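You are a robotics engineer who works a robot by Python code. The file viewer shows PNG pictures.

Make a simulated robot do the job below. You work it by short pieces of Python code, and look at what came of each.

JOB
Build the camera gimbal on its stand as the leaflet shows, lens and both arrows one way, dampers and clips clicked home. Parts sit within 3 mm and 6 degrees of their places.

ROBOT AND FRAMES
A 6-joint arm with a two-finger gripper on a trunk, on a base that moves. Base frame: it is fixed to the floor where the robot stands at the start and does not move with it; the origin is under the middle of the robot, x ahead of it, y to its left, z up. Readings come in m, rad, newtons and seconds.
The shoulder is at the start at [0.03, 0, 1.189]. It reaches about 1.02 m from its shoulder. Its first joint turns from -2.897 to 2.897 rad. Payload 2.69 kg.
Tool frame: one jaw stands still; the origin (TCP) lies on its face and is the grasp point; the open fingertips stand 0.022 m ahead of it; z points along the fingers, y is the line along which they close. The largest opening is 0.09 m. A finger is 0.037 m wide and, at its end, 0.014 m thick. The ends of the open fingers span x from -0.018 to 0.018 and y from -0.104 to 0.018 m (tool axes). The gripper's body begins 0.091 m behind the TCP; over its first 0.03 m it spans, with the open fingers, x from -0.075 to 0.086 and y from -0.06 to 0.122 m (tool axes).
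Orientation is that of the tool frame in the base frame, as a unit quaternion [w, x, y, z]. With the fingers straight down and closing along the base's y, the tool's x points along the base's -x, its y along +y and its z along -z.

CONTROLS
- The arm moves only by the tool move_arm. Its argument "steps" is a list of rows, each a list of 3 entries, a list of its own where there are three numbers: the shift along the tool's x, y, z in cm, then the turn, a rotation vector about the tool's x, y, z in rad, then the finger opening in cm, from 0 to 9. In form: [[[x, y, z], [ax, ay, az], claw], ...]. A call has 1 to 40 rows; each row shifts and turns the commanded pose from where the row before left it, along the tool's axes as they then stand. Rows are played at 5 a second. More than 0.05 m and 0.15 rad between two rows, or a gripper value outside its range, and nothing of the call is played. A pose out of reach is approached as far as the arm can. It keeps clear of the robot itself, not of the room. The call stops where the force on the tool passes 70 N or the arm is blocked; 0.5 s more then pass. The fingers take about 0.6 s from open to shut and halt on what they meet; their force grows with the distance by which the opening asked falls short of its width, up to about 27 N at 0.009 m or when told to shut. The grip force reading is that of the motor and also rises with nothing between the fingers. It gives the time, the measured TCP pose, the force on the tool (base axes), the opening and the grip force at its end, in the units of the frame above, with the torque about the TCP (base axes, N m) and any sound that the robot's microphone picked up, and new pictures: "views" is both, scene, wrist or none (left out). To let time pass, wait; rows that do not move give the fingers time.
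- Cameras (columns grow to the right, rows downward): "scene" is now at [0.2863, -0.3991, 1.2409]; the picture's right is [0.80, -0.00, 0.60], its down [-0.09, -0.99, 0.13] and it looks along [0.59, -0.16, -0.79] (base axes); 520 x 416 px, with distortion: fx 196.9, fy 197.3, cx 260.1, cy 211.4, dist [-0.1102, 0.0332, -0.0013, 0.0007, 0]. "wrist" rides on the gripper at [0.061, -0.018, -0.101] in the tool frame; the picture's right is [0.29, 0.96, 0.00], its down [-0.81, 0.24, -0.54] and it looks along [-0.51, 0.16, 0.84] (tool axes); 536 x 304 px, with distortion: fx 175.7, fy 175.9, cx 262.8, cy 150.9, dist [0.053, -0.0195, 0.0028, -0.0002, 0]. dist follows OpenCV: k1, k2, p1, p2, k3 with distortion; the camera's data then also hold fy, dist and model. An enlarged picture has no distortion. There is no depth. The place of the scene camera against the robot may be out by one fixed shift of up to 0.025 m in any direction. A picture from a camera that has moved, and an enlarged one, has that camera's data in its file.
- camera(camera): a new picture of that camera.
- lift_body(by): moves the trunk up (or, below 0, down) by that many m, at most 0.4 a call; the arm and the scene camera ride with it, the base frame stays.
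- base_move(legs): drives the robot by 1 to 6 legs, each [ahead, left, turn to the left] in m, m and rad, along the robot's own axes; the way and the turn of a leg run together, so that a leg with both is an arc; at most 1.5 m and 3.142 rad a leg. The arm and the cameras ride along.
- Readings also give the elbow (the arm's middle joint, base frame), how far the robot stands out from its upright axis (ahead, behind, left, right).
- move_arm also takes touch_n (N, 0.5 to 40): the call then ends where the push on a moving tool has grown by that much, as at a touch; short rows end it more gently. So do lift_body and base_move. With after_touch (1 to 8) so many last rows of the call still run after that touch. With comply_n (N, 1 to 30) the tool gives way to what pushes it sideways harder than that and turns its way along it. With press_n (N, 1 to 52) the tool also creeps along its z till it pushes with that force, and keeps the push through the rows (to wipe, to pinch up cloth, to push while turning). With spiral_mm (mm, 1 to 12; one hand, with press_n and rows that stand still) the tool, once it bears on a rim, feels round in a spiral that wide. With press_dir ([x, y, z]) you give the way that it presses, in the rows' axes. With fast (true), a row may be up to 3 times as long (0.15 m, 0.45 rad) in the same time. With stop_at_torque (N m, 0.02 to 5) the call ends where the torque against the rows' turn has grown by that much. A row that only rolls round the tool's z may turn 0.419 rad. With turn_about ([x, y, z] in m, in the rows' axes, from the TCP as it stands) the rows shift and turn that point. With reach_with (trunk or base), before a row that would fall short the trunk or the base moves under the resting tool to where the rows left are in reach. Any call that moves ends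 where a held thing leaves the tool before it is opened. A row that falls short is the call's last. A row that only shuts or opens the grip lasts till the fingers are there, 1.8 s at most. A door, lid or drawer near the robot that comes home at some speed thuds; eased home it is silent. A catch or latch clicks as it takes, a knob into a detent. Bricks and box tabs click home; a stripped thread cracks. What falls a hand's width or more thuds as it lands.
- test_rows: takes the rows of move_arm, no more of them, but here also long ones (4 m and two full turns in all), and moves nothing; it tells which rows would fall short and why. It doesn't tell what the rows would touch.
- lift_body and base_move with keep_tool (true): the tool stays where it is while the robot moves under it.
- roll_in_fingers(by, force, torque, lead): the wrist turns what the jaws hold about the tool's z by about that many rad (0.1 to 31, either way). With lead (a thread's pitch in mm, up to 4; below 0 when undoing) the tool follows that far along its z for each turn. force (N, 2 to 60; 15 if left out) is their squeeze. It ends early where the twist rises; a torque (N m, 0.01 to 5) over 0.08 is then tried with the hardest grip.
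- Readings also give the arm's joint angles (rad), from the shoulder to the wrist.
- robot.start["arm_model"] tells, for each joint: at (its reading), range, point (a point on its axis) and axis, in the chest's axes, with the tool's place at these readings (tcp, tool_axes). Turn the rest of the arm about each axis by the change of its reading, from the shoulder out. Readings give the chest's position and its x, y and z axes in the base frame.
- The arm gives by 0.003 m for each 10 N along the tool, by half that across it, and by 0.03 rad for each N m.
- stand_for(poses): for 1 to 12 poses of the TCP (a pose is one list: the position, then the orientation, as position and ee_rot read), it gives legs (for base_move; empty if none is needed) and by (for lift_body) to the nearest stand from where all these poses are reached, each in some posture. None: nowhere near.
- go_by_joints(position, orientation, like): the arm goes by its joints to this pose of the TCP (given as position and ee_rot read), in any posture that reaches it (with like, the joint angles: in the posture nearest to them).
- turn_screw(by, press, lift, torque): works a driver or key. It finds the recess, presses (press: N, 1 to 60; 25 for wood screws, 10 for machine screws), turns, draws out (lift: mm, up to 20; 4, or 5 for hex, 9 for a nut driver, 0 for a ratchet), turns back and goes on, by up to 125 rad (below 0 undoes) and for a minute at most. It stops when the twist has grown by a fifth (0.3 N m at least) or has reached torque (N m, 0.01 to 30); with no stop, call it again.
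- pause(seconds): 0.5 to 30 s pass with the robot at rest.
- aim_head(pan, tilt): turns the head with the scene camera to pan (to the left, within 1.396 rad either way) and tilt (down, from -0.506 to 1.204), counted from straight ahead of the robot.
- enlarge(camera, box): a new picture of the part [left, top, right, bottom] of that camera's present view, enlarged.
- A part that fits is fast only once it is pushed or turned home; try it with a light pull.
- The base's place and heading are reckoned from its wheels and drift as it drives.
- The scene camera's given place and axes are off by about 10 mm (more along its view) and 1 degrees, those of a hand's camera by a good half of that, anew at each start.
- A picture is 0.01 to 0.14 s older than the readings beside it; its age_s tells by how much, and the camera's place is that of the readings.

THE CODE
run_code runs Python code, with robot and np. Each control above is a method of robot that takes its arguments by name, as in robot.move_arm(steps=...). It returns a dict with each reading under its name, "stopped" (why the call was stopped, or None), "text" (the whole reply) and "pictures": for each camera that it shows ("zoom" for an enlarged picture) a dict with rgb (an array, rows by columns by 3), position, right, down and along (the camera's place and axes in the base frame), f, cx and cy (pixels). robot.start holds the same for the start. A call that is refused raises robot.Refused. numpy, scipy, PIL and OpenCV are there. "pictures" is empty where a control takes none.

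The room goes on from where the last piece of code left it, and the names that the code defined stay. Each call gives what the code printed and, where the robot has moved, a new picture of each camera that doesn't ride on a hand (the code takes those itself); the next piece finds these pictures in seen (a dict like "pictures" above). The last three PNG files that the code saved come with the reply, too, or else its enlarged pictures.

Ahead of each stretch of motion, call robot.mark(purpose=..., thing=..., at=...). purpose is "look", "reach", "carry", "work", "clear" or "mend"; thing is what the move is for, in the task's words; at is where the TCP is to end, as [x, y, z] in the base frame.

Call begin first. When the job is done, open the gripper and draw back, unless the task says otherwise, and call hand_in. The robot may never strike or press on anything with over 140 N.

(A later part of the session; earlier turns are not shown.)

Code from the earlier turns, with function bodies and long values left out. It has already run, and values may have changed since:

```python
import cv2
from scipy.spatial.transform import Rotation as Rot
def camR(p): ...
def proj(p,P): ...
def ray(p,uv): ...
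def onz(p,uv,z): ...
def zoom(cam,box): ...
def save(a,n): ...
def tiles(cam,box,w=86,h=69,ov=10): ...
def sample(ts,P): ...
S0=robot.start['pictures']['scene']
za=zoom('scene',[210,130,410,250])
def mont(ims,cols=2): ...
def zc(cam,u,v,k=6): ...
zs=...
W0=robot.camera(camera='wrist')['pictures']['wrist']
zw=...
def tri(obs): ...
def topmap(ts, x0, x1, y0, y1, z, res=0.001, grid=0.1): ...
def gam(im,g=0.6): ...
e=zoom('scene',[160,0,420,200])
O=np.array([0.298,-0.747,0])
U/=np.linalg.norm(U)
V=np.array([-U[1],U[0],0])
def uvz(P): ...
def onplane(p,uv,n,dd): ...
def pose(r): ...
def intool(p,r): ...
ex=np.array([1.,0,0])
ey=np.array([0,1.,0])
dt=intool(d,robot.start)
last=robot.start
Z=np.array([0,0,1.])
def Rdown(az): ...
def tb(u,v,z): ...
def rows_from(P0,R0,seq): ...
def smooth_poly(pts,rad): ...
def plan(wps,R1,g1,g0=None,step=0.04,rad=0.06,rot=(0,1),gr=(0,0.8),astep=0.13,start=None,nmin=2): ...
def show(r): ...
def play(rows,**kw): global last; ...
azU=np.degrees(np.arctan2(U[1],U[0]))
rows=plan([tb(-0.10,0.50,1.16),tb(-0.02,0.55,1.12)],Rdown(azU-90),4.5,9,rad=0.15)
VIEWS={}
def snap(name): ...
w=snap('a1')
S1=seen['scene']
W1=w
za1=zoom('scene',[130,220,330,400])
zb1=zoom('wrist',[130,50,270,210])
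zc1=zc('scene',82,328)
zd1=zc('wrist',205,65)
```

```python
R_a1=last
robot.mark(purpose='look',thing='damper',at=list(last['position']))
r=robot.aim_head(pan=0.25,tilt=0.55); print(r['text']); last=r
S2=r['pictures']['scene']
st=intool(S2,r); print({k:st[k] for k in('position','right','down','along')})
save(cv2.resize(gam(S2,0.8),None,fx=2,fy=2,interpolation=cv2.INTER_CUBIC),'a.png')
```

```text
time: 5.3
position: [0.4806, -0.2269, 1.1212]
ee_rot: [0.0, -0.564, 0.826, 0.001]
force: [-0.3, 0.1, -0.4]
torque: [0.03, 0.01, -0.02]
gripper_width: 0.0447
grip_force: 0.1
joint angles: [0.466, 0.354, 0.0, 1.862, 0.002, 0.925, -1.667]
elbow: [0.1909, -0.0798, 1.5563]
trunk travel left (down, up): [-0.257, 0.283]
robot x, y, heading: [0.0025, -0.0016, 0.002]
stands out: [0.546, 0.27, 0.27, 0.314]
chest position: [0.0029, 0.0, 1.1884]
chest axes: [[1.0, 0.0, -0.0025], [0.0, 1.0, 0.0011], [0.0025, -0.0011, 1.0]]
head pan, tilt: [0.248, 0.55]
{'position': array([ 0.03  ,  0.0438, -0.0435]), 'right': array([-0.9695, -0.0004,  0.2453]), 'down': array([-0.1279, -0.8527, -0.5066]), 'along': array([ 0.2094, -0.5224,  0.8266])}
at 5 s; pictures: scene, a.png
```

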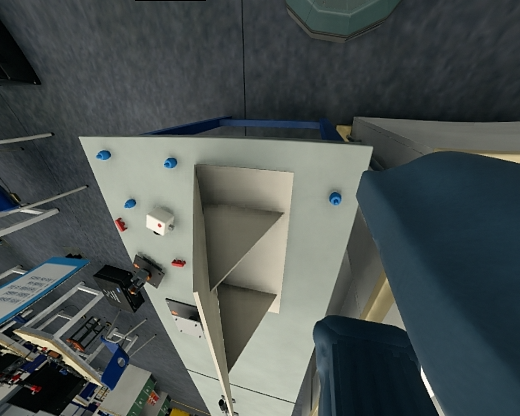

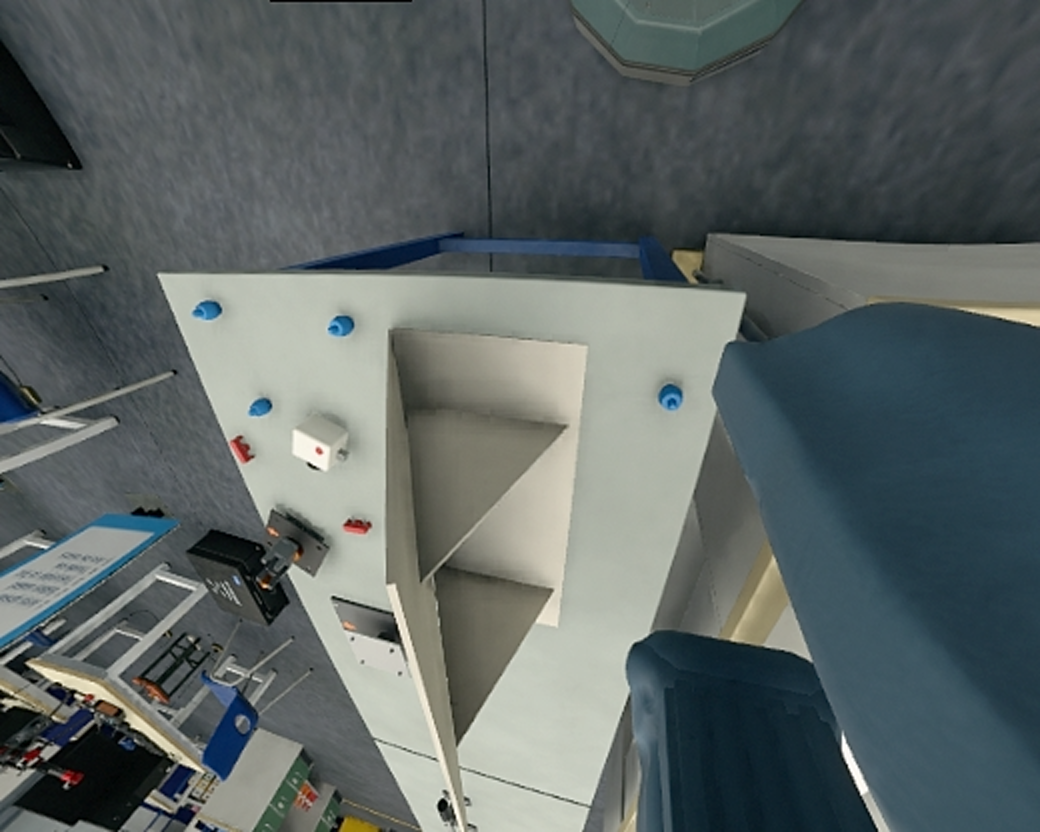

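```python
w=snap('a1b'); save(cv2.resize(gam(w,0.8),None,fx=2,fy=2,interpolation=cv2.INTER_CUBIC),'a.png')
for n,ob in {'panel corner':[(e,(318,27)),(za1,(254,216)),(zb1,(794-536,243))],'socket':[(e,(305,100)),(za1,(197,262))],'conduit top':[(e,(293,134)),(za1,(176,258))],'bench corner':[(e,(168,115)),(za1,(150,52)),(zb1,(864-536,156))],
 'damper tip':[(zs[4],(289,213)),(zc1,(237,269)),(zd1,(230,157))],'damper tip scene only':[(zs[4],(289,213)),(zc1,(237,269))],'leaf top':[(za,(318,78)),(S2,(195,292))]}.items():
    X,er=tri(ob); print(n,uvz(X),X,er)
zz=[zc('scene',335,198),zc('scene',112,165),zc('scene',170,170),zc('scene',142,222),zc('scene',160,270),zc('scene',185,318)]
save(mont(zz,3),'b.png')
```

```text
panel corner [[0.0448 0.7164 0.9946]] [ 0.6017 -0.0967  0.9946] [np.float64(4.4), np.float64(0.5), np.float64(4.6)]
socket [[0.0751 0.6917 0.9701]] [ 0.6209 -0.1308  0.9701] [np.float64(1.5), np.float64(1.5)]
conduit top [[0.0961 0.6887 0.9384]] [ 0.6394 -0.1412  0.9384] [np.float64(0.2), np.float64(0.2)]
bench corner [[0.0075 0.7162 0.7941]] [ 0.567  -0.0832  0.7941] [np.float64(5.5), np.float64(3.4), np.float64(6.4)]
damper tip [[0.0917 0.5643 0.8642]] [ 0.5898 -0.2554  0.8642] [np.float64(4.4), np.float64(3.2), np.float64(5.7)]
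damper tip scene only [[0.0868 0.5619 0.8674]] [ 0.5843 -0.2558  0.8674] [np.float64(1.9), np.float64(1.9)]
leaf top [[0.0562 0.4549 1.0928]] [ 0.5167 -0.3442  1.0928] [np.float64(0.4), np.float64(0.4)]
at 5 s; pictures: a.png, b.png
```

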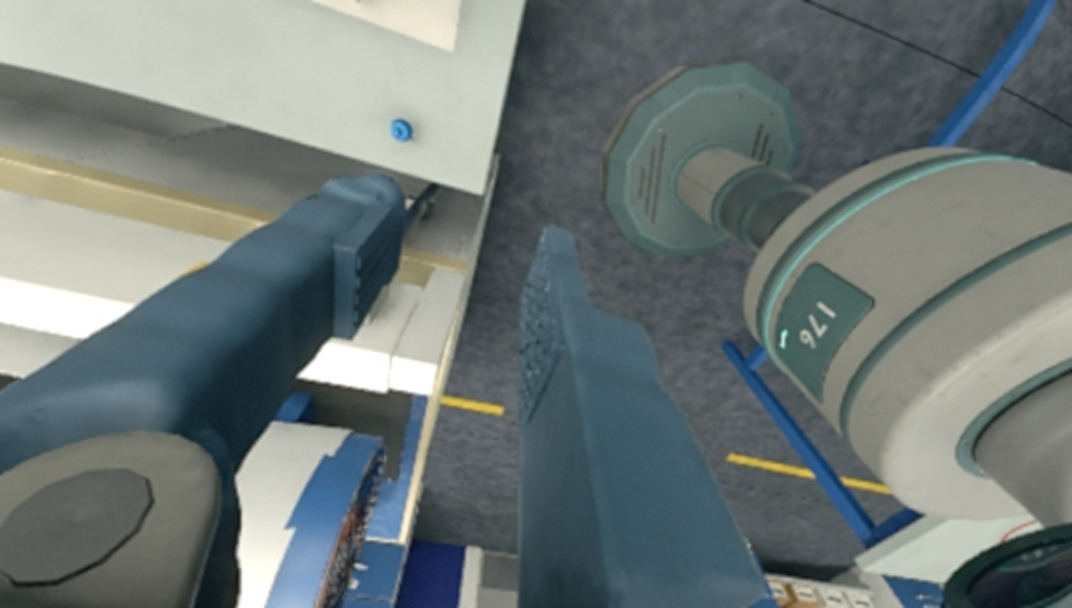

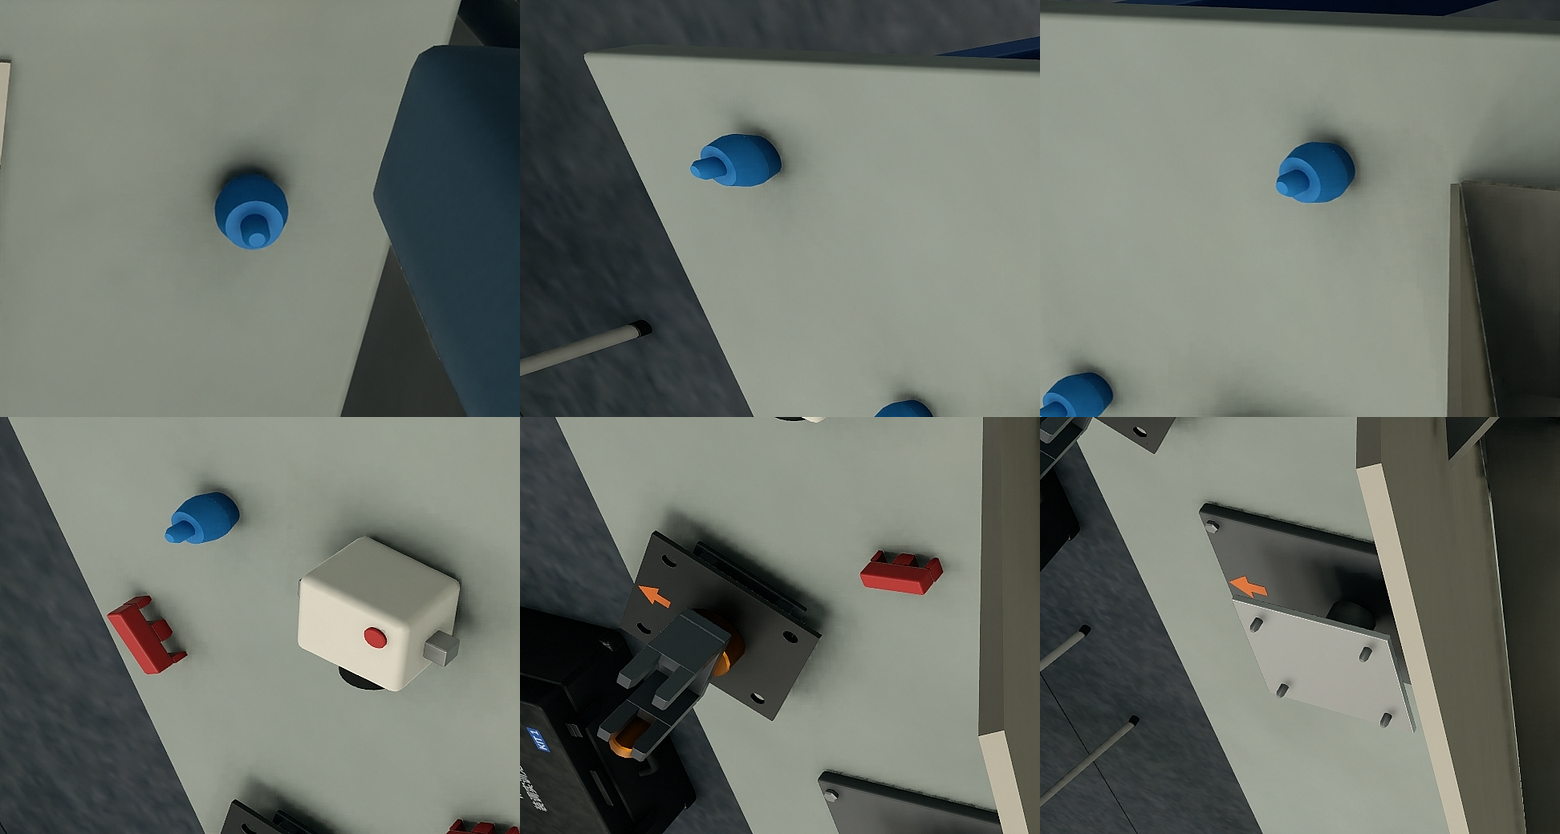

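```python
def avgzoom(cam,box,n=4):
    ps=[zoom(cam,box) for i in range(n)]; p=dict(ps[0]); p['rgb']=np.mean([q['rgb'] for q in ps],0).round().astype(np.uint8); return p
def virt(cam,Pc,f,W,H,up=None,full=None,k=6):
    """mosaic of enlarged tiles seen as one pinhole picture aimed at point Pc"""
    full=full or robot.camera(camera=cam)['pictures'][cam]
    al=np.array(Pc,float)-full['position']; al/=np.linalg.norm(al)
    dn=full['down'] if up is None else -np.array(up,float)
    rt=np.cross(dn,al); rt/=np.linalg.norm(rt); dn=np.cross(al,rt)
    p=dict(position=full['position'],right=rt,down=dn,along=al,f=f,cx=(W-1)/2,cy=(H-1)/2,cam=cam,base=full,r=last)
    uu,vv=np.meshgrid(np.arange(W),np.arange(H))
    D=((uu-p['cx'])/f)[...,None]*rt+((vv-p['cy'])/f)[...,None]*dn+al
    P=full['position']+D
    q=P[::10,::10].reshape(-1,3); c=(q-full['position'])@camR(full); q=q[np.hypot(c[:,0],c[:,1])<1.9*c[:,2]]
    uv=proj(full,q); Wc,Hc=(520,416) if cam=='scene' else (536,304)
    l,t=np.clip(uv.min(0)-4,0,[Wc,Hc]); r_,b_=np.clip(uv.max(0)+4,0,[Wc,Hc])
    ts=tiles(cam,[l,t,r_,b_],round(Wc/k),round(Hc/k),14)
    p['rgb']=sample(ts,P); return p
P,R=pose(last)
fw=virt('wrist',P+R@[0,-0.02,-0.01],1000,1200,900,up=R[:,2])
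fs=virt('scene',P+R@[0,-0.02,0.01],700,1100,900,up=R[:,2],k=3)
def stretch(im,lo=10,hi=150):
    im=im if isinstance(im,np.ndarray) else im['rgb']
    return np.clip((im.astype(float)-lo)*255/(hi-lo),0,255).astype(np.uint8)
save(stretch(fw),'a.png'); save(stretch(fs,0,100),'b.png')
for n in('a1','a1b'): print({k:VIEWS[n]['full'][k] for k in('position','right','down','along')})
```

```text
{'position': array([ 0.4746, -0.2891,  1.222 ]), 'right': array([-0.9968,  0.0799, -0.0005]), 'down': array([0.0671, 0.8408, 0.5371]), 'along': array([ 0.0434,  0.5354, -0.8434])}
{'position': array([ 0.4748, -0.2893,  1.2218]), 'right': array([-0.9968,  0.08  , -0.0001]), 'down': array([0.0674, 0.8407, 0.5373]), 'along': array([ 0.0432,  0.5356, -0.8433])}
at 5 s; pictures: a.png, b.png
```

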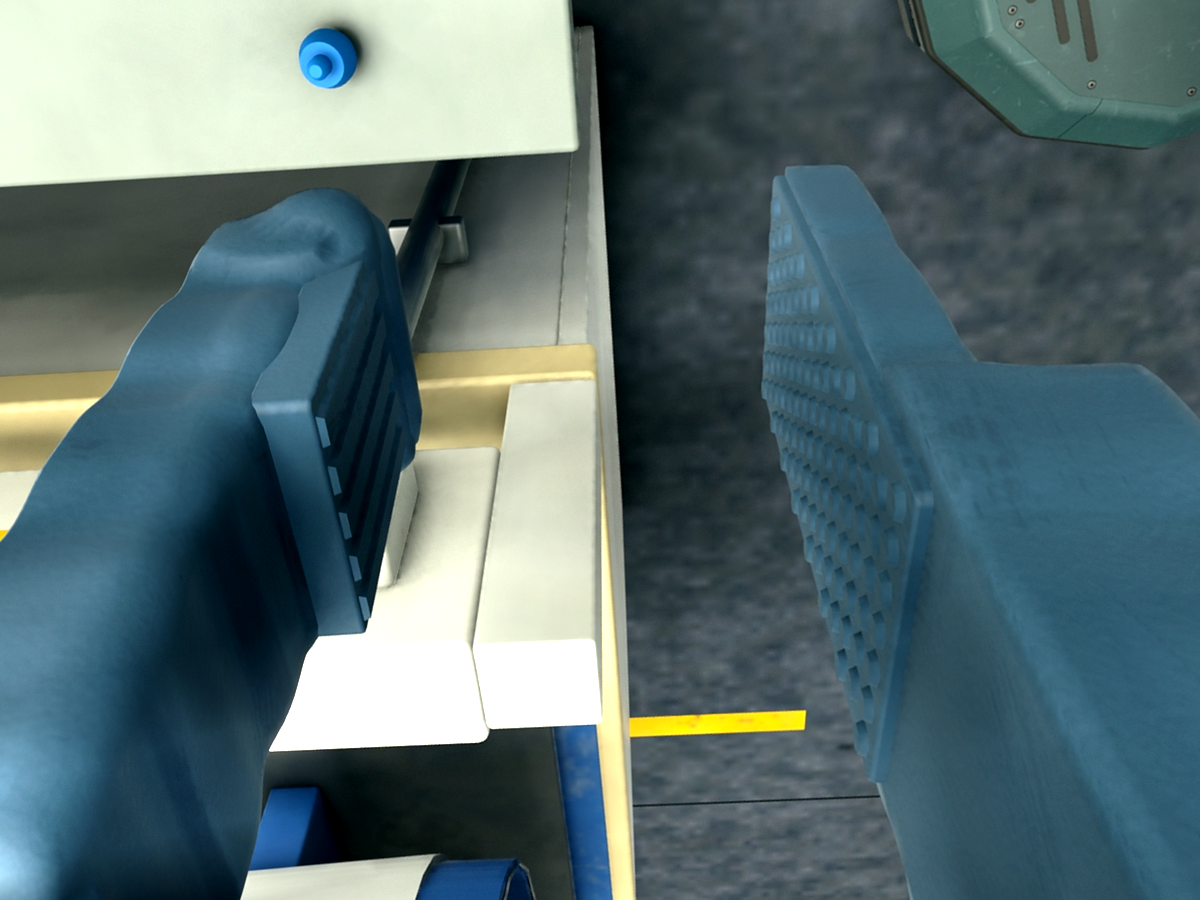

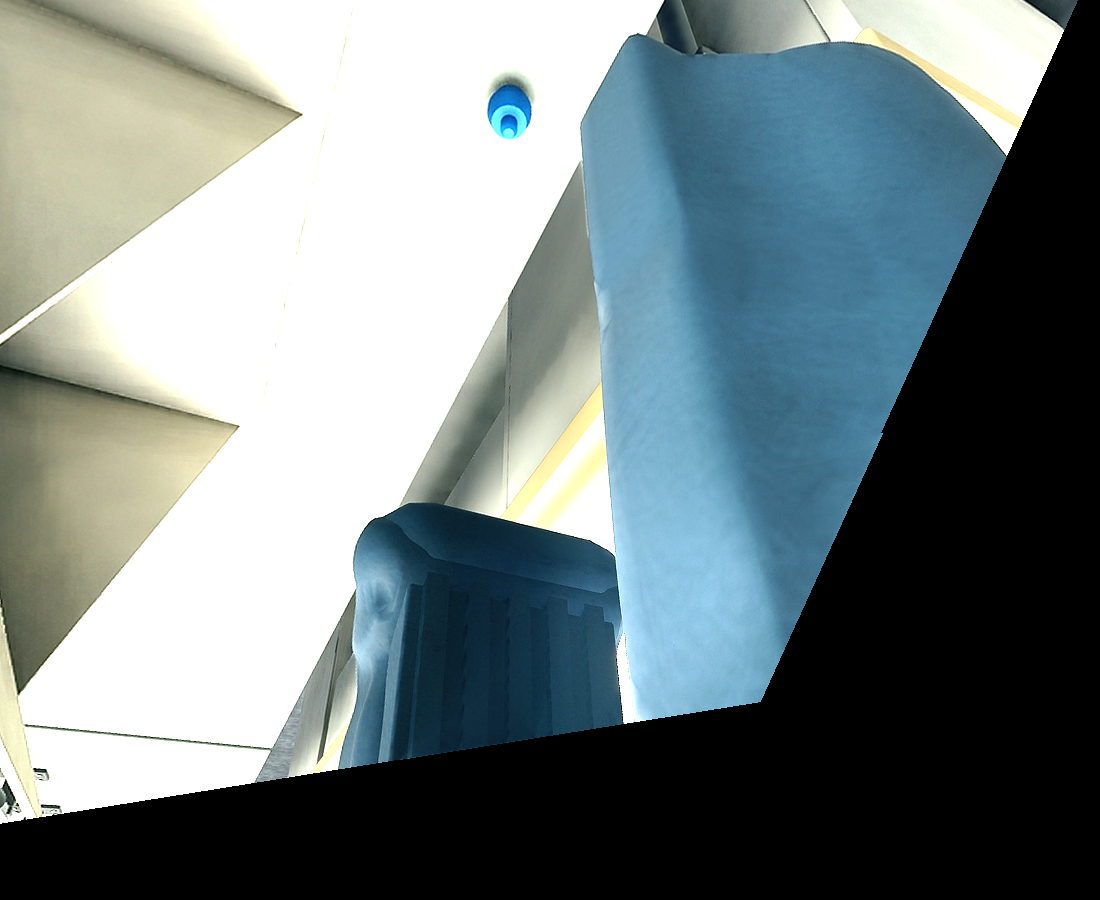

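```python
from scipy.optimize import least_squares
def para(p,cs):
    D=ray(p,cs);A=np.stack([D[0],-D[1],D[2]],1); s=np.linalg.solve(A,D[3]); return np.array([D[0]*s[0],D[1]*s[1],D[2]*s[2],D[3]])
ft=intool(fw,last)
for cs in ([(782,177),(922,497),(870,778),(765,395)],[(362,262),(310,405),(365,630),(404,467)]):
    C=para(ft,cs); s_=-ft['position'][0]/C[:,0].mean(); print(ft['position']+C*s_)
# tool pose from the wrist camera's given pose (finer than ee_rot)
ms=[intool(robot.start['pictures']['wrist'],robot.start),intool(VIEWS['a1']['full'],VIEWS['a1']['r']),intool(VIEWS['a1b']['full'],VIEWS['a1b']['r'])]
for m in ms: print(m['position'],camR(m).T.ravel())
OBS=[]  # (view, cam, picture, name, uv)
def add(view,cam,p,**pts):
    for n,uv in pts.items(): OBS.append((view,cam,{k:v for k,v in p.items() if k not in('rgb','base')},n,np.array(uv,float)))
add('v0','scene',zs[0],bolt1=(166,333),bolt3=(236,70),pin1=(259,283),pin2=(315,284),pin3=(289,169),pin4=(342,177),arr=(214,338),pc4=(350,153))
add('v0','wrist',zw[0],bolt1=(159,65),bolt3=(425,164),pin1=(193,167),pin2=(161,219),pin3=(311,207),pin4=(275,256),arr=(126,108),pc4=(292,266))
add('v2','scene',zz[5],bolt1=(172,110),pin1=(214,211),pin2=(240,277),pin3=(324,241),pin4=(344,307),arr=(189,164),pc4=(372,315))
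add('v0','scene',zs[1],h1=(180,221),h2=(234,285),h3=(260,108),arr2=(197,272))
add('v0','wrist',zw[1],h1=(290,86),h2=(182,117),h3=(381,176),arr2=(221,89))
add('v2','scene',zz[4],h1=(149,142),h2=(124,211),h3=(270,219),arr2=(118,170))
add('v0','scene',zs[2],btn=(204,181));add('v0','wrist',zw[2],btn=(315,137));add('v2','scene',zz[3],btn=(374,220),d2=(169,120))
add('v0','scene',zs[3],d2=(246,156));add('v0','wrist',zw[3],d2=(338,165))
add('v0','scene',zs[5],d1=(223,377),d3=(344,60));add('v0','wrist',zw[4],d1=(142,91),d3=(371,241))
add('v2','scene',zz[1],d1=(176,170),tc1=(64,56));add('v2','scene',zz[2],d3=(244,185))
add('v0','scene',zs[4],d4=(290,212),tc2=(110,3),lb=(131,349));add('v1','scene',zc1,d4=(237,269));add('v1','wrist',zd1,d4=(230,157));add('v2','scene',zz[0],d4=(256,240),lb=(10,62))
add('v2','wrist',fw,d4=(316,71),tc2=(577,151))
add('v1','wrist',W1,lb=(226.5,25.5))
add('v0','scene',S0,tc1=(151,351));add('v0','wrist',W0,tc1=(148,81))
CAL={'wrist':np.zeros(6),'scene':np.zeros(6)}
def corr(p,cam=None,cal=None,dv=None):
    c_=(cal or CAL)[cam or p['cam']]; q=dict(p); R_=camR(p)
    q['position']=p['position']+R_@c_[:3]; R2=R_@Rot.from_rotvec(c_[3:6]).as_matrix()
    if dv is not None: q['position']=q['position']+dv[:3]; R2=Rot.from_rotvec(dv[3:]).as_matrix()@R2
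    q['right'],q['down'],q['along']=R2.T; return q
def BA(obs,same_z=(),verbose=True,sig=0.0015,shift=False):
    names=sorted({o[3] for o in obs if sum(x[3]==o[3] for x in obs)>1}); obs=[o for o in obs if o[3] in names]
    views=sorted({o[0] for o in obs})
    X0=np.array([tri([(corr(o[2],o[1]),o[4]) for o in obs if o[3]==n])[0] for n in names])
    Rc=np.array([camR(o[2]) for o in obs]); Pc=np.array([o[2]['position'] for o in obs]); dc=np.array([camR(o[2]).T@ray(o[2],o[4])[0] for o in obs])
    ci=np.array([o[1]=='scene' for o in obs]).astype(int); vi=np.array([views.index(o[0]) for o in obs]); ni=np.array([names.index(o[3]) for o in obs])
    nv=len(views)
    def un(x): return x[:12].reshape(2,6),x[12:15],x[15:15+6*nv].reshape(nv,6),x[15+6*nv:].reshape(-1,3)
    def res(x):
        cal,sh,dv,X=un(x)
        pos=Pc+np.einsum('nij,nj->ni',Rc,cal[ci,:3])+dv[vi,:3]+ci[:,None]*sh
        d_=Rot.from_rotvec(dv[vi,3:]).apply(np.einsum('nij,nj->ni',Rc,Rot.from_rotvec(cal[ci,3:]).apply(dc)))
        t=X[ni]-pos; t/=np.linalg.norm(t,axis=1,keepdims=True)
        out=[((t-d_)/sig).ravel(),(cal/np.array([[.004]*3+[.008]*3,[.01]*3+[.015]*3])).ravel(),sh/(0.015 if shift else 1e-5),(dv/np.array([.0002]*3+[.0005]*3)).ravel()]
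        for g in same_z:
            zz_=X[[names.index(n) for n in g if n in names],2]; out.append((zz_-zz_.mean())/0.0002)
        return np.concatenate(out)
    s=least_squares(res,np.r_[CAL['wrist'],CAL['scene'],np.zeros(3+6*nv),X0.ravel()],loss='soft_l1',x_scale=0.001)
    cal,sh,dv,X=un(s.x); sd=np.sqrt(np.diag(np.linalg.inv(s.jac.T@s.jac)))
    er=np.linalg.norm(s.fun[:3*len(obs)].reshape(-1,3),axis=1)*sig*1000
    if verbose:
        print('cost',s.cost,'rms mrad',np.sqrt((er**2).mean())); print('wrist',cal[0]*1000,'sd',sd[:6]*1000); print('scene',cal[1]*1000,'sd',sd[6:12]*1000,'shift',sh*1000,sd[12:15]*1000)
        print('worst',[(obs[i][0],obs[i][1],obs[i][3],round(er[i],1)) for i in np.argsort(-er)[:5]])
    return {'wrist':cal[0],'scene':cal[1]},dict(zip(names,X)),dict(zip(views,dv))
# pictures made by virt() have turned axes: store them as rays of the base camera
def add(view,cam,p,**pts):
    for n,uv in pts.items():
        b_=p.get('base',p); q={k:b_[k] for k in('position','right','down','along')}; q.update(f=1000.,cx=0.,cy=0.)
        OBS.append((view,cam,q,n,proj(q,p['position']+ray(p,uv)[0])[0]))
OBS=[o for o in OBS if not(o[0]=='v2' and o[1]=='wrist')]
add('v2','wrist',fw,d4=(316,71),tc2=(577,151))
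SZ=[['d1','d2','d3','d4'],['pin1','pin2','pin3','pin4'],['tc1','tc2'],['h1','h2','h3']]
for sh in(False,True):
    cal,X,dv=BA(OBS,SZ,shift=sh)
    print({k:v.round(4).tolist() for k,v in X.items()})
```

```text
[[ 0.0176  0.0041  0.0246]
 [ 0.0141  0.0051 -0.0396]
 [-0.0176  0.0043 -0.0403]
 [-0.0141  0.0032  0.0238]]
[[ 0.0154 -0.0469  0.0082]
 [ 0.0114 -0.0476 -0.0173]
 [-0.0154 -0.0464 -0.0206]
 [-0.0114 -0.0456  0.0049]]
[ 0.0598 -0.0175 -0.1012] [ 0.2881  0.9576 -0.0027 -0.8088  0.2419 -0.536  -0.5126  0.1566  0.8443]
[ 0.0603 -0.0174 -0.1006] [ 0.2885  0.9575  0.0005 -0.8075  0.2436 -0.5371 -0.5145  0.1545  0.8434]
[ 0.0601 -0.0171 -0.1007] [ 0.2884  0.9575  0.0014 -0.8082  0.2442 -0.536  -0.5136  0.1534  0.8441]
cost 19.352905255125435 rms mrad 1.216200339602477
wrist [  2.7254  -0.6848   3.5185  -4.0716 -12.088    4.9436] sd [3.7717 2.0435 1.7809 3.2702 5.5022 2.9862]
scene [-3.8753  6.6981 16.4884 17.2278 15.3254 -5.5407] sd [1.1149 2.5685 2.3451 3.1424 2.1286 2.1427] shift [0.0003 0.     0.    ] [0.01 0.01 0.01]
worst [('v1', 'scene', 'd4', np.float64(5.6)), ('v0', 'wrist', 'd1', np.float64(2.7)), ('v0', 'wrist', 'd2', np.float64(2.3)), ('v0', 'scene', 'd2', np.float64(2.1)), ('v0', 'scene', 'd3', np.float64(1.9))]
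{'arr': [0.9363, -0.8975, 0.8218], 'arr2': [0.6818, -0.8656, 0.8334], 'bolt1': [0.8769, -0.8684, 0.8234], 'bolt3': [0.9405, -0.6968, 0.8241], 'btn': [0.5624, -0.6253, 0.8592], 'd1': [0.3765, -0.6989, 0.8454], 'd2': [0.4998, -0.7145, 0.8454], 'd3': [0.4496, -0.5351, 0.8454], 'd4': [0.6024, -0.2507, 0.8453], 'h1': [0.6674, -0.8272, 0.8329], 'h2': [0.7127, -0.8903, 0.8329], 'h3': [0.7302, -0.7829, 0.8329], 'lb': [0.5401, -0.3097, 0.8178], 'pc4': [1.0391, -0.7742, 0.8583], 'pin1': [0.9204, -0.8283, 0.8632], 'pin2': [0.9932, -0.8563, 0.8632], 'pin3': [0.9477, -0.7557, 0.8632], 'pin4': [1.0204, -0.7836, 0.8632], 'tc1': [0.3166, -0.7592, 0.8147], 'tc2': [0.5345, -0.1778, 0.8147]}
cost 10.252479687655116 rms mrad 0.7944091172328169
wrist [ 1.8979  2.1458  1.1201 -6.3313 -2.6587  2.4129] sd [3.4286 2.7284 3.6262 3.5088 5.1588 2.8617]
scene [-4.6938  2.7495 10.8896 16.6154 13.9617 -8.4707] sd [1.0791 2.5638 2.5006 2.8874 2.0523 1.9396] shift [ 5.8024  0.3683 -1.3919] [1.2619 1.0675 4.9501]
worst [('v0', 'scene', 'd3', np.float64(2.1)), ('v0', 'wrist', 'd3', np.float64(1.5)), ('v0', 'scene', 'tc1', np.float64(1.4)), ('v0', 'scene', 'd4', np.float64(1.4)), ('v0', 'scene', 'd2', np.float64(1.4))]
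{'arr': [0.9278, -0.8832, 0.8306], 'arr2': [0.679, -0.8545, 0.8409], 'bolt1': [0.8699, -0.8553, 0.8319], 'bolt3': [0.9281, -0.6849, 0.8351], 'btn': [0.5613, -0.6186, 0.8654], 'd1': [0.3775, -0.6919, 0.852], 'd2': [0.4995, -0.7068, 0.852], 'd3': [0.4494, -0.5294, 0.852], 'd4': [0.5995, -0.2484, 0.852], 'h1': [0.6648, -0.8168, 0.8404], 'h2': [0.7095, -0.8787, 0.8404], 'h3': [0.7265, -0.7727, 0.8404], 'lb': [0.5377, -0.3067, 0.8257], 'pc4': [1.0284, -0.7615, 0.8665], 'pin1': [0.9126, -0.8157, 0.8711], 'pin2': [0.9841, -0.8429, 0.8711], 'pin3': [0.9392, -0.7441, 0.8711], 'pin4': [1.0105, -0.7712, 0.8711], 'tc1': [0.3184, -0.7523, 0.8213], 'tc2': [0.5319, -0.1761, 0.8212]}
at 5 s; pictures: none, as the robot has not moved
```

```python
print('moving pad at 90',onplane(dt,[(309,79),(302,144)],ex,0.013))
print('moving pad at 45',onplane(ft,[(362,262),(310,405)],ex,0.013), onplane(ft,[(335,188),(385,235)],ex,0.016))
SHIFT=np.array([0.0058,0.0004,-0.0014]); CAL=cal
_corr=corr
def corr(p,cam=None,cal=None,dv=None):
    cam=cam or p['cam']; b_=p.get('base',p); q0=_corr({k:b_[k] for k in('position','right','down','along')},cam,cal,dv)
    q=dict(p); q.pop('base',None); M=camR(q0)@np.linalg.inv(camR(b_))
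    for k in('right','down','along'): q[k]=M@p[k]
    q['position']=q0['position']+(SHIFT if cam=='scene' else 0); return q
X_,er=tri([(corr(za,'scene'),(318,78)),(corr(S2,'scene'),(195,292))]);print('leaf top',uvz(X_),er, 'd4',uvz(X['d4']))
X_,er=tri([(corr(e,'scene'),(305,100)),(corr(za1,'scene'),(197,262))]);print('socket',uvz(X_),er)
RA=Rdown(azU-90)
hov=X['d4']+RA@[0,0.015,0]+V*0.008; hov[2]=0.95
robot.mark(purpose='reach',thing='damper',at=[0.588,-0.244,0.846])
rows=plan([tb(0.045,0.59,1.03),hov],RA,4.5,step=0.03,rad=0.1)
play(rows,touch_n=None) if False else play(rows)
```

```text
moving pad at 90 [[ 0.013  -0.0937 -0.0003]
 [ 0.013  -0.0765 -0.0271]]
moving pad at 45 [[ 0.013  -0.0485  0.014 ]
 [ 0.013  -0.0466 -0.0201]] [[ 0.016  -0.0555  0.0332]
 [ 0.016  -0.0453  0.0148]]
leaf top [[0.0607 0.4568 1.0866]] [np.float64(0.0), np.float64(0.0)] d4 [[0.0982 0.5743 0.852 ]]
socket [[0.0814 0.7022 0.9597]] [np.float64(0.3), np.float64(0.3)]
t 7.8 pos [ 0.588  -0.2345  0.949 ] az -111.35 z-axis [-0.0011  0.0017 -1.    ] F [-0.7, -0.2, 0.7] T [-0.01, -0.02, -0.03] w 0.0447 gf 0.0 stopped None
    joint angles: [0.398, 0.806, 0.0, 1.595, 0.003, 0.738, -1.599]
    joints allow a turn about the tool's z of: [4.538, -1.396]
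at 8 s; pictures: scene
```

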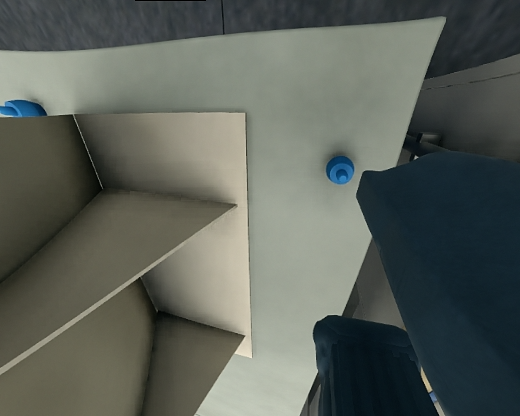

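```python
def zat(cam,Pw,k=6,full=None):
    full=full or robot.camera(camera=cam)['pictures'][cam]
    uv=proj(corr(full,cam),Pw)[0]; p=zc(cam,uv[0],uv[1],k); p['cam']=cam; p['r']=last; return p
w=snap('a2')
v3=[zat('wrist',X['d4']),zat('wrist',X['tc2']),zat('wrist',X['lb']),zat('scene',X['d4']),zat('scene',X['tc2']),zat('scene',X['lb'])]
save(mont(v3,3),'a.png'); save(cv2.resize(gam(w,0.8),None,fx=2,fy=2,interpolation=cv2.INTER_CUBIC),'b.png')
for p,n in zip(v3,['d4','tc2','lb']*2): print(n,proj(corr(p),X[n]))
```

```text
d4 [[266.2073 152.4504]]
tc2 [[269.5461 155.9795]]
lb [[268.1418  98.5289]]
d4 [[247.735  212.6198]]
tc2 [[255.373  108.1884]]
lb [[263.6929 215.6866]]
at 8 s; pictures: a.png, b.png
```

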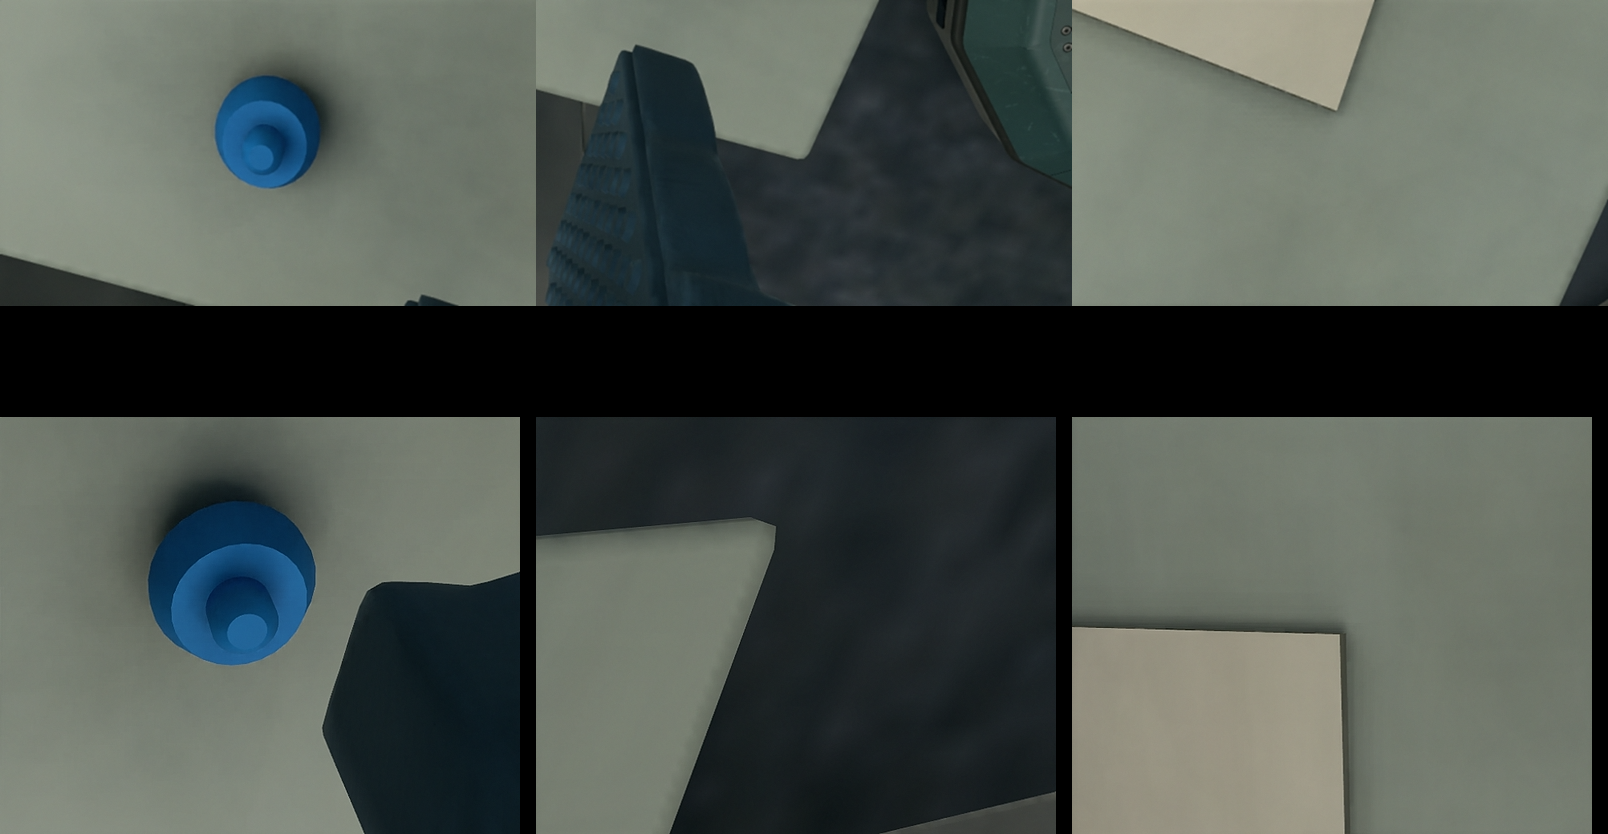

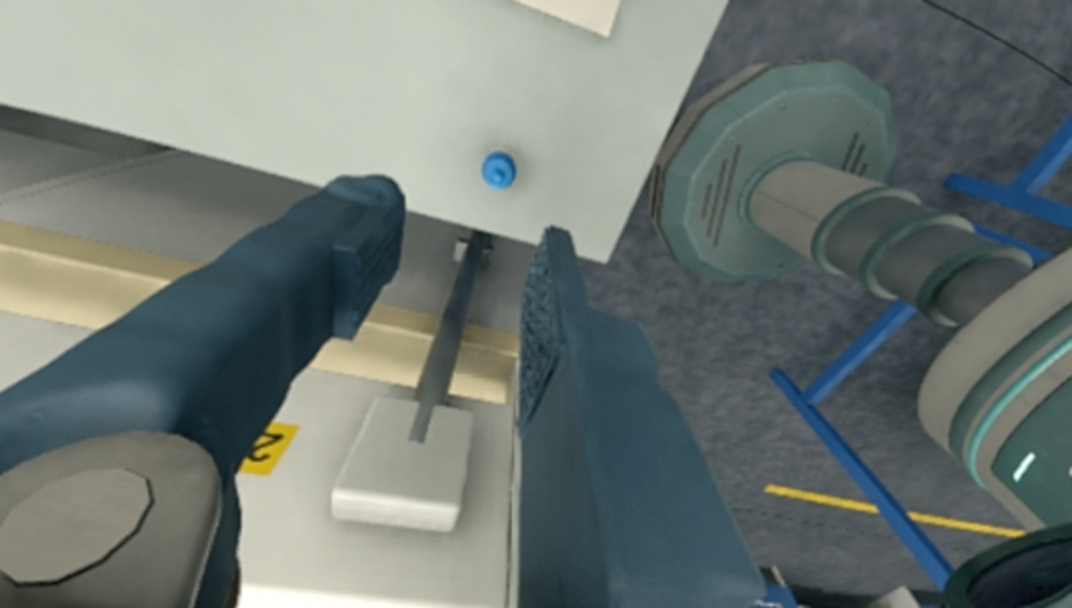

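```python
add('v3','wrist',v3[0],d4=(258.5,156));add('v3','wrist',v3[1],tc2=(270,160));add('v3','wrist',v3[2],lb=(264.5,110))
add('v3','scene',v3[3],d4=(247,215));add('v3','scene',v3[4],tc2=(249,103));add('v3','scene',v3[5],lb=(267.5,217))
def refit(sz=None):
    global CAL,X,DV,SHIFT
    CAL,X,DV=BA(OBS,sz or SZ,shift=True)
import inspect
_BA=BA
def BA(obs,same_z=(),verbose=True,sig=0.001,extra=None):
    names=sorted({o[3] for o in obs if sum(x[3]==o[3] for x in obs)>1}); obs=[o for o in obs if o[3] in names]
    views=sorted({o[0] for o in obs})
    X0=np.array([tri([(corr(o[2],o[1]),o[4]) for o in obs if o[3]==n])[0] for n in names])
    Rc=np.array([camR(o[2]) for o in obs]); Pc=np.array([o[2]['position'] for o in obs]); dc=np.array([camR(o[2]).T@ray(o[2],o[4])[0] for o in obs])
    ci=np.array([o[1]=='scene' for o in obs]).astype(int); vi=np.array([views.index(o[0]) for o in obs]); ni=np.array([names.index(o[3]) for o in obs])
    si=np.array([0 if o[0][0]=='v' else 1 for o in obs]) # stand of the base
    nv=len(views)
    def un(x): return x[:12].reshape(2,6),x[12:18].reshape(2,3),x[18:18+6*nv].reshape(nv,6),x[18+6*nv:].reshape(-1,3)
    def res(x):
        cal,sh,dv,X=un(x)
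        pos=Pc+np.einsum('nij,nj->ni',Rc,cal[ci,:3])+dv[vi,:3]+ci[:,None]*sh[si]
        d_=Rot.from_rotvec(dv[vi,3:]).apply(np.einsum('nij,nj->ni',Rc,Rot.from_rotvec(cal[ci,3:]).apply(dc)))
        t=X[ni]-pos; t/=np.linalg.norm(t,axis=1,keepdims=True)
        out=[((t-d_)/sig).ravel(),(cal/np.array([[.004]*3+[.008]*3,[.01]*3+[.015]*3])).ravel(),sh.ravel()/0.015,[(sh[0,2]-sh[1,2])/1e-4],(dv/np.array([.0002]*3+[.0006]*3)).ravel()]
        for g in same_z:
            ii=[names.index(n) for n in g if n in names]
            if len(ii)>1: zz_=X[ii,2]; out.append((zz_-zz_.mean())/0.0002)
        if extra: out.append(extra(cal,dict(zip(names,X))))
        return np.concatenate(out)
    s=least_squares(res,np.r_[CAL['wrist'],CAL['scene'],np.zeros(6+6*nv),X0.ravel()],loss='soft_l1',x_scale=0.001)
    cal,sh,dv,X=un(s.x); sd=np.sqrt(np.diag(np.linalg.inv(s.jac.T@s.jac)))
    er=np.linalg.norm(s.fun[:3*len(obs)].reshape(-1,3),axis=1)*sig*1000
    if verbose:
        print('cost',s.cost,'rms mrad',np.sqrt((er**2).mean())); print('wrist',(cal[0]*1000).round(2),'sd',(sd[:6]*1000).round(2)); print('scene',(cal[1]*1000).round(2),'sd',(sd[6:12]*1000).round(2),'shift',(sh*1000).ravel().round(2))
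        print('worst',[(obs[i][0],obs[i][1],obs[i][3],float(round(er[i],1))) for i in np.argsort(-er)[:5]])
    return {'wrist':cal[0],'scene':cal[1]},dict(zip(names,X)),dict(zip(views,dv)),sh[si.max()]
CAL,X,DV,SHIFT=BA(OBS,SZ)
print({k:v.round(4).tolist() for k,v in X.items()})
def blue_contour(p,seed,n=150):
    im=cv2.GaussianBlur(p['rgb'].astype(np.float32),(0,0),0.7)
    m=((im[...,2]-im[...,0])/(im[...,2]+im[...,0]+10)>0.33).astype(np.uint8)
    nl,lab=cv2.connectedComponents(m); l=lab[int(seed[1]),int(seed[0])]
    assert l>0
    c_=max(cv2.findContours((lab==l).astype(np.uint8),cv2.RETR_EXTERNAL,cv2.CHAIN_APPROX_NONE)[0],key=len)[:,0].astype(float)
    return c_[np.linspace(0,len(c_)-1,min(n,len(c_))).astype(int)]
def sil_dist(o,D,base,prof,axis=Z):
    zs_=np.concatenate([np.linspace(a[0],b_[0],14) for a,b_ in zip(prof[:-1],prof[1:])]); rs=np.concatenate([np.linspace(a[1],b_[1],14) for a,b_ in zip(prof[:-1],prof[1:])])
    C=base+zs_[:,None]*axis; t=((C-o)@axis)[None,:]/(D@axis)[:,None]
    Q=o+D[:,None,:]*t[...,None]-C[None]; dd=np.linalg.norm(Q,axis=2)
    return (dd-rs).min(1)
data=[]
for p,cam,n in [(v3[0],'wrist','d4'),(v3[3],'scene','d4'),(zc1,'scene','d4'),(zz[0],'scene','d4'),(zz[1],'scene','d1'),(zz[2],'scene','d3'),(zz[3],'scene','d2'),(zs[3],'scene','d2'),(zs[4],'scene','d4'),(zw[3],'wrist','d2')]:
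    q=corr(p,cam); c_=blue_contour(p,proj(q,X[n]-Z*0.015)[0]); data.append((q['position'],ray(q,c_),n))
def mkprof(a): # heights from the tip, down
    r0,r1,r2,r3,r4,h0,h1,h2,h3,h4=a/1000
    return [(-h0,r0),(-h1,r1),(-h2,r1),(-h3,r2),(-h3+1e-5,r3),(-h4,r3),(0,r4)]
def res(x):
    pr=mkprof(x[:10]); off=x[10:].reshape(-1,2)/1000
    return np.concatenate([1000*sil_dist(o,D,X[n]+np.r_[off[i],0],pr) for i,(o,D,n) in enumerate(data)]+[x[10:]*0.3])
s=least_squares(res,np.r_[7,9.5,7,3.5,2,31,23,18,10,3,np.zeros(2*len(data))],loss='soft_l1',f_scale=0.3)
print(s.x[:10].round(2),np.sqrt((s.fun**2).mean()),s.x[10:].round(1))
```

```text
cost 24.0530807551295 rms mrad 0.9213645397470858
wrist [ 1.1   2.32  1.23 -6.22 -2.18 -0.6 ] sd [1.73 2.35 3.49 1.57 2.28 1.76]
scene [-4.12  3.62 11.35 17.72 13.63 -8.82] sd [0.67 0.94 1.   1.39 0.99 1.17] shift [ 6.31  1.22 -0.62  0.   -0.   -0.62]
worst [('v0', 'scene', 'd3', 3.0), ('v1', 'wrist', 'd4', 2.5), ('v0', 'wrist', 'tc1', 2.3), ('v1', 'wrist', 'lb', 2.3), ('v0', 'scene', 'd4', 2.0)]
{'arr': [0.9293, -0.8824, 0.8309], 'arr2': [0.6807, -0.8545, 0.8408], 'bolt1': [0.8715, -0.8547, 0.832], 'bolt3': [0.9287, -0.6838, 0.8356], 'btn': [0.5631, -0.6188, 0.8649], 'd1': [0.3789, -0.6929, 0.8511], 'd2': [0.5013, -0.7077, 0.8511], 'd3': [0.4507, -0.5297, 0.8511], 'd4': [0.6017, -0.2477, 0.8511], 'h1': [0.6665, -0.8168, 0.8403], 'h2': [0.7113, -0.8787, 0.8403], 'h3': [0.7282, -0.7726, 0.8403], 'lb': [0.5393, -0.3057, 0.8255], 'pc4': [1.0296, -0.7605, 0.8668], 'pin1': [0.9142, -0.815, 0.8712], 'pin2': [0.9856, -0.842, 0.8712], 'pin3': [0.9407, -0.7433, 0.8712], 'pin4': [1.0119, -0.7702, 0.8712], 'tc1': [0.3194, -0.7521, 0.822], 'tc2': [0.5327, -0.1758, 0.822]}
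[ 7.77 10.02  7.91  3.5   2.48 28.28 20.7  16.89  9.11  1.81] 0.18441875541496197 [-0.2  0.1 -0.4  0.1 -0.5  0.2 -0.4  0.2  0.4 -0.6  0.1 -0.6  0.3  0.2  0.1  0.2 -0.5  0.4  0.8  0.6]
at 8 s; pictures: none, as the robot has not moved
```

```python
PROF=[(-0.029,0.0077),(-0.021,0.010),(-0.017,0.010),(-0.009,0.0079),(-0.00899,0.0035),(-0.0018,0.0035),(0,0.0024)]
fwt=intool(corr(fw),fw['r']); s3t=intool(corr(v3[3]),last); w3t=intool(corr(v3[1]),last); fst=intool(corr(fs),fs['r'])
print(fwt['position'],s3t['position'])
print('outer corner',tri([(w3t,(160,64)),(s3t,(370,170))]))
print('inner corner',tri([(w3t,(100,45)),(s3t,(322,311))]))
for cs in ([(782,177),(922,497),(870,778),(765,395)],):
    C=para(fwt,cs); s_=-fwt['position'][0]/C[:,0].mean(); print(fwt['position']+C*s_)
    for yy in(0,0.002,0.004): print(yy,onplane(fwt,cs,ey,yy).ravel())
print('moving pad corner',tri([(fwt,(362,262)),(fst,(421,586))]))
print('moving nose',tri([(fwt,(335,188)),(fst,(378,518))]))
P,R=pose(last); print('damper tip in tool',R.T@(X['d4']-P))
```

```text
[ 0.0579 -0.0153 -0.1009] [ 0.0329  0.0288 -0.0367]
outer corner (array([0.0177, 0.0127, 0.0177]), [np.float64(0.0), np.float64(0.0)])
inner corner (array([0.0177, 0.0051, 0.0182]), [np.float64(0.1), np.float64(0.1)])
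[[ 0.0166  0.0049  0.0183]
 [ 0.0137  0.0059 -0.0429]
 [-0.0166  0.005  -0.0438]
 [-0.0137  0.004   0.0174]]
0 [ 0.0265  0.     -0.0104  0.0259  0.     -0.0589  0.0018  0.     -0.0579  0.0012  0.     -0.0071]
0.002 [ 0.0224  0.002   0.0014  0.0217  0.002  -0.0535 -0.0055  0.002  -0.0523 -0.0062  0.002   0.0051]
0.004 [ 0.0183  0.004   0.0132  0.0176  0.004  -0.048  -0.0129  0.004  -0.0466 -0.0136  0.004   0.0173]
moving pad corner (array([ 0.014 , -0.0436,  0.002 ]), [np.float64(0.8), np.float64(0.8)])
moving nose (array([ 0.0192, -0.048 ,  0.0124]), [np.float64(0.6), np.float64(0.6)])
damper tip in tool [ 0.0074 -0.0177  0.0979]
at 8 s; pictures: none, as the robot has not moved
```

```python
S3=robot.camera(camera='scene')['pictures']['scene']
fl=[('v0','wrist',W0),('v0','scene',S0),('v1','wrist',W1),('v1','scene',S1),('v2','scene',S2),('v3','wrist',VIEWS['a2']['full']),('v3','scene',S3)]
rs_=0.005; x0,x1,y0,y1=-1.2,2.2,-2.2,1.2
orth=[topmap([corr(p,cam)],x0,x1,y0,y1,0.0,rs_,0) for _,cam,p in fl]
save(mont([stretch(o,20,140)[::2,::2] for o in orth],4),'a.png')
def prep(o):
    g=cv2.cvtColor(o,cv2.COLOR_RGB2GRAY).astype(np.float32); 
    return cv2.GaussianBlur(g,(0,0),1.5)-cv2.GaussianBlur(g,(0,0),7),g
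pp=[prep(o) for o in orth]
def match(a_,b_,r,c,h=16,s=6):
    t=a_[r-h:r+h+1,c-h:c+h+1]; im=b_[r-h-s:r+h+s+1,c-h-s:c+h+s+1]
    m=cv2.matchTemplate(im,t,cv2.TM_CCOEFF_NORMED); i,j=np.unravel_index(m.argmax(),m.shape)
    if i in(0,2*s) or j in(0,2*s): return 0,0,0
    di=(m[i-1,j]-m[i+1,j])/(2*(m[i-1,j]-2*m[i,j]+m[i+1,j])); dj=(m[i,j-1]-m[i,j+1])/(2*(m[i,j-1]-2*m[i,j]+m[i,j+1]))
    return m[i,j],i-s+di,j-s+dj
FO=[];cnt={}
for r_ in range(30,orth[0].shape[0]-30,22):
    for c_ in range(30,orth[0].shape[1]-30,22):
        ok=[k for k,(hp,g) in enumerate(pp) if g[r_-20:r_+21,c_-20:c_+21].min()>15 and np.abs(hp[r_-18:r_+19,c_-18:c_+19]).max()<12 and g[r_,c_]<110]
        if len(ok)<2: continue
        best=[]
        for k0 in ok:
            ms_=[(k,)+match(pp[k0][0],pp[k][0],r_,c_) for k in ok]; ms_=[m for m in ms_ if m[1]>0.8]
            if len(ms_)>len(best): best=ms_
        if len(best)<2: continue
        key=tuple(m[0] for m in best); cnt[key]=cnt.get(key,0)+1
        for k,sc,di,dj in best:
            Pw=np.array([x1-(r_+di)*rs_,y1-(c_+dj)*rs_,0]); v_,cam,p=fl[k]
            FO.append((v_,cam,{kk:vv for kk,vv in p.items() if kk!='rgb'},'f%d_%d'%(r_,c_),proj(corr(p,cam),Pw)[0]))
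print(cnt,len(FO))
```

```text
{(0, 4): 3, (0, 2, 3): 2, (0, 3): 20, (0, 1): 3, (0, 1, 3): 2, (0, 1, 3, 4): 4, (0, 1, 2, 3, 4): 4, (0, 1, 4): 3, (0, 3, 5): 1, (2, 3): 3, (3, 4): 1, (2, 3, 5): 15, (0, 1, 2, 4): 1, (1, 4): 9, (3, 5): 5, (2, 5): 2} 201
at 8 s; pictures: a.png
```

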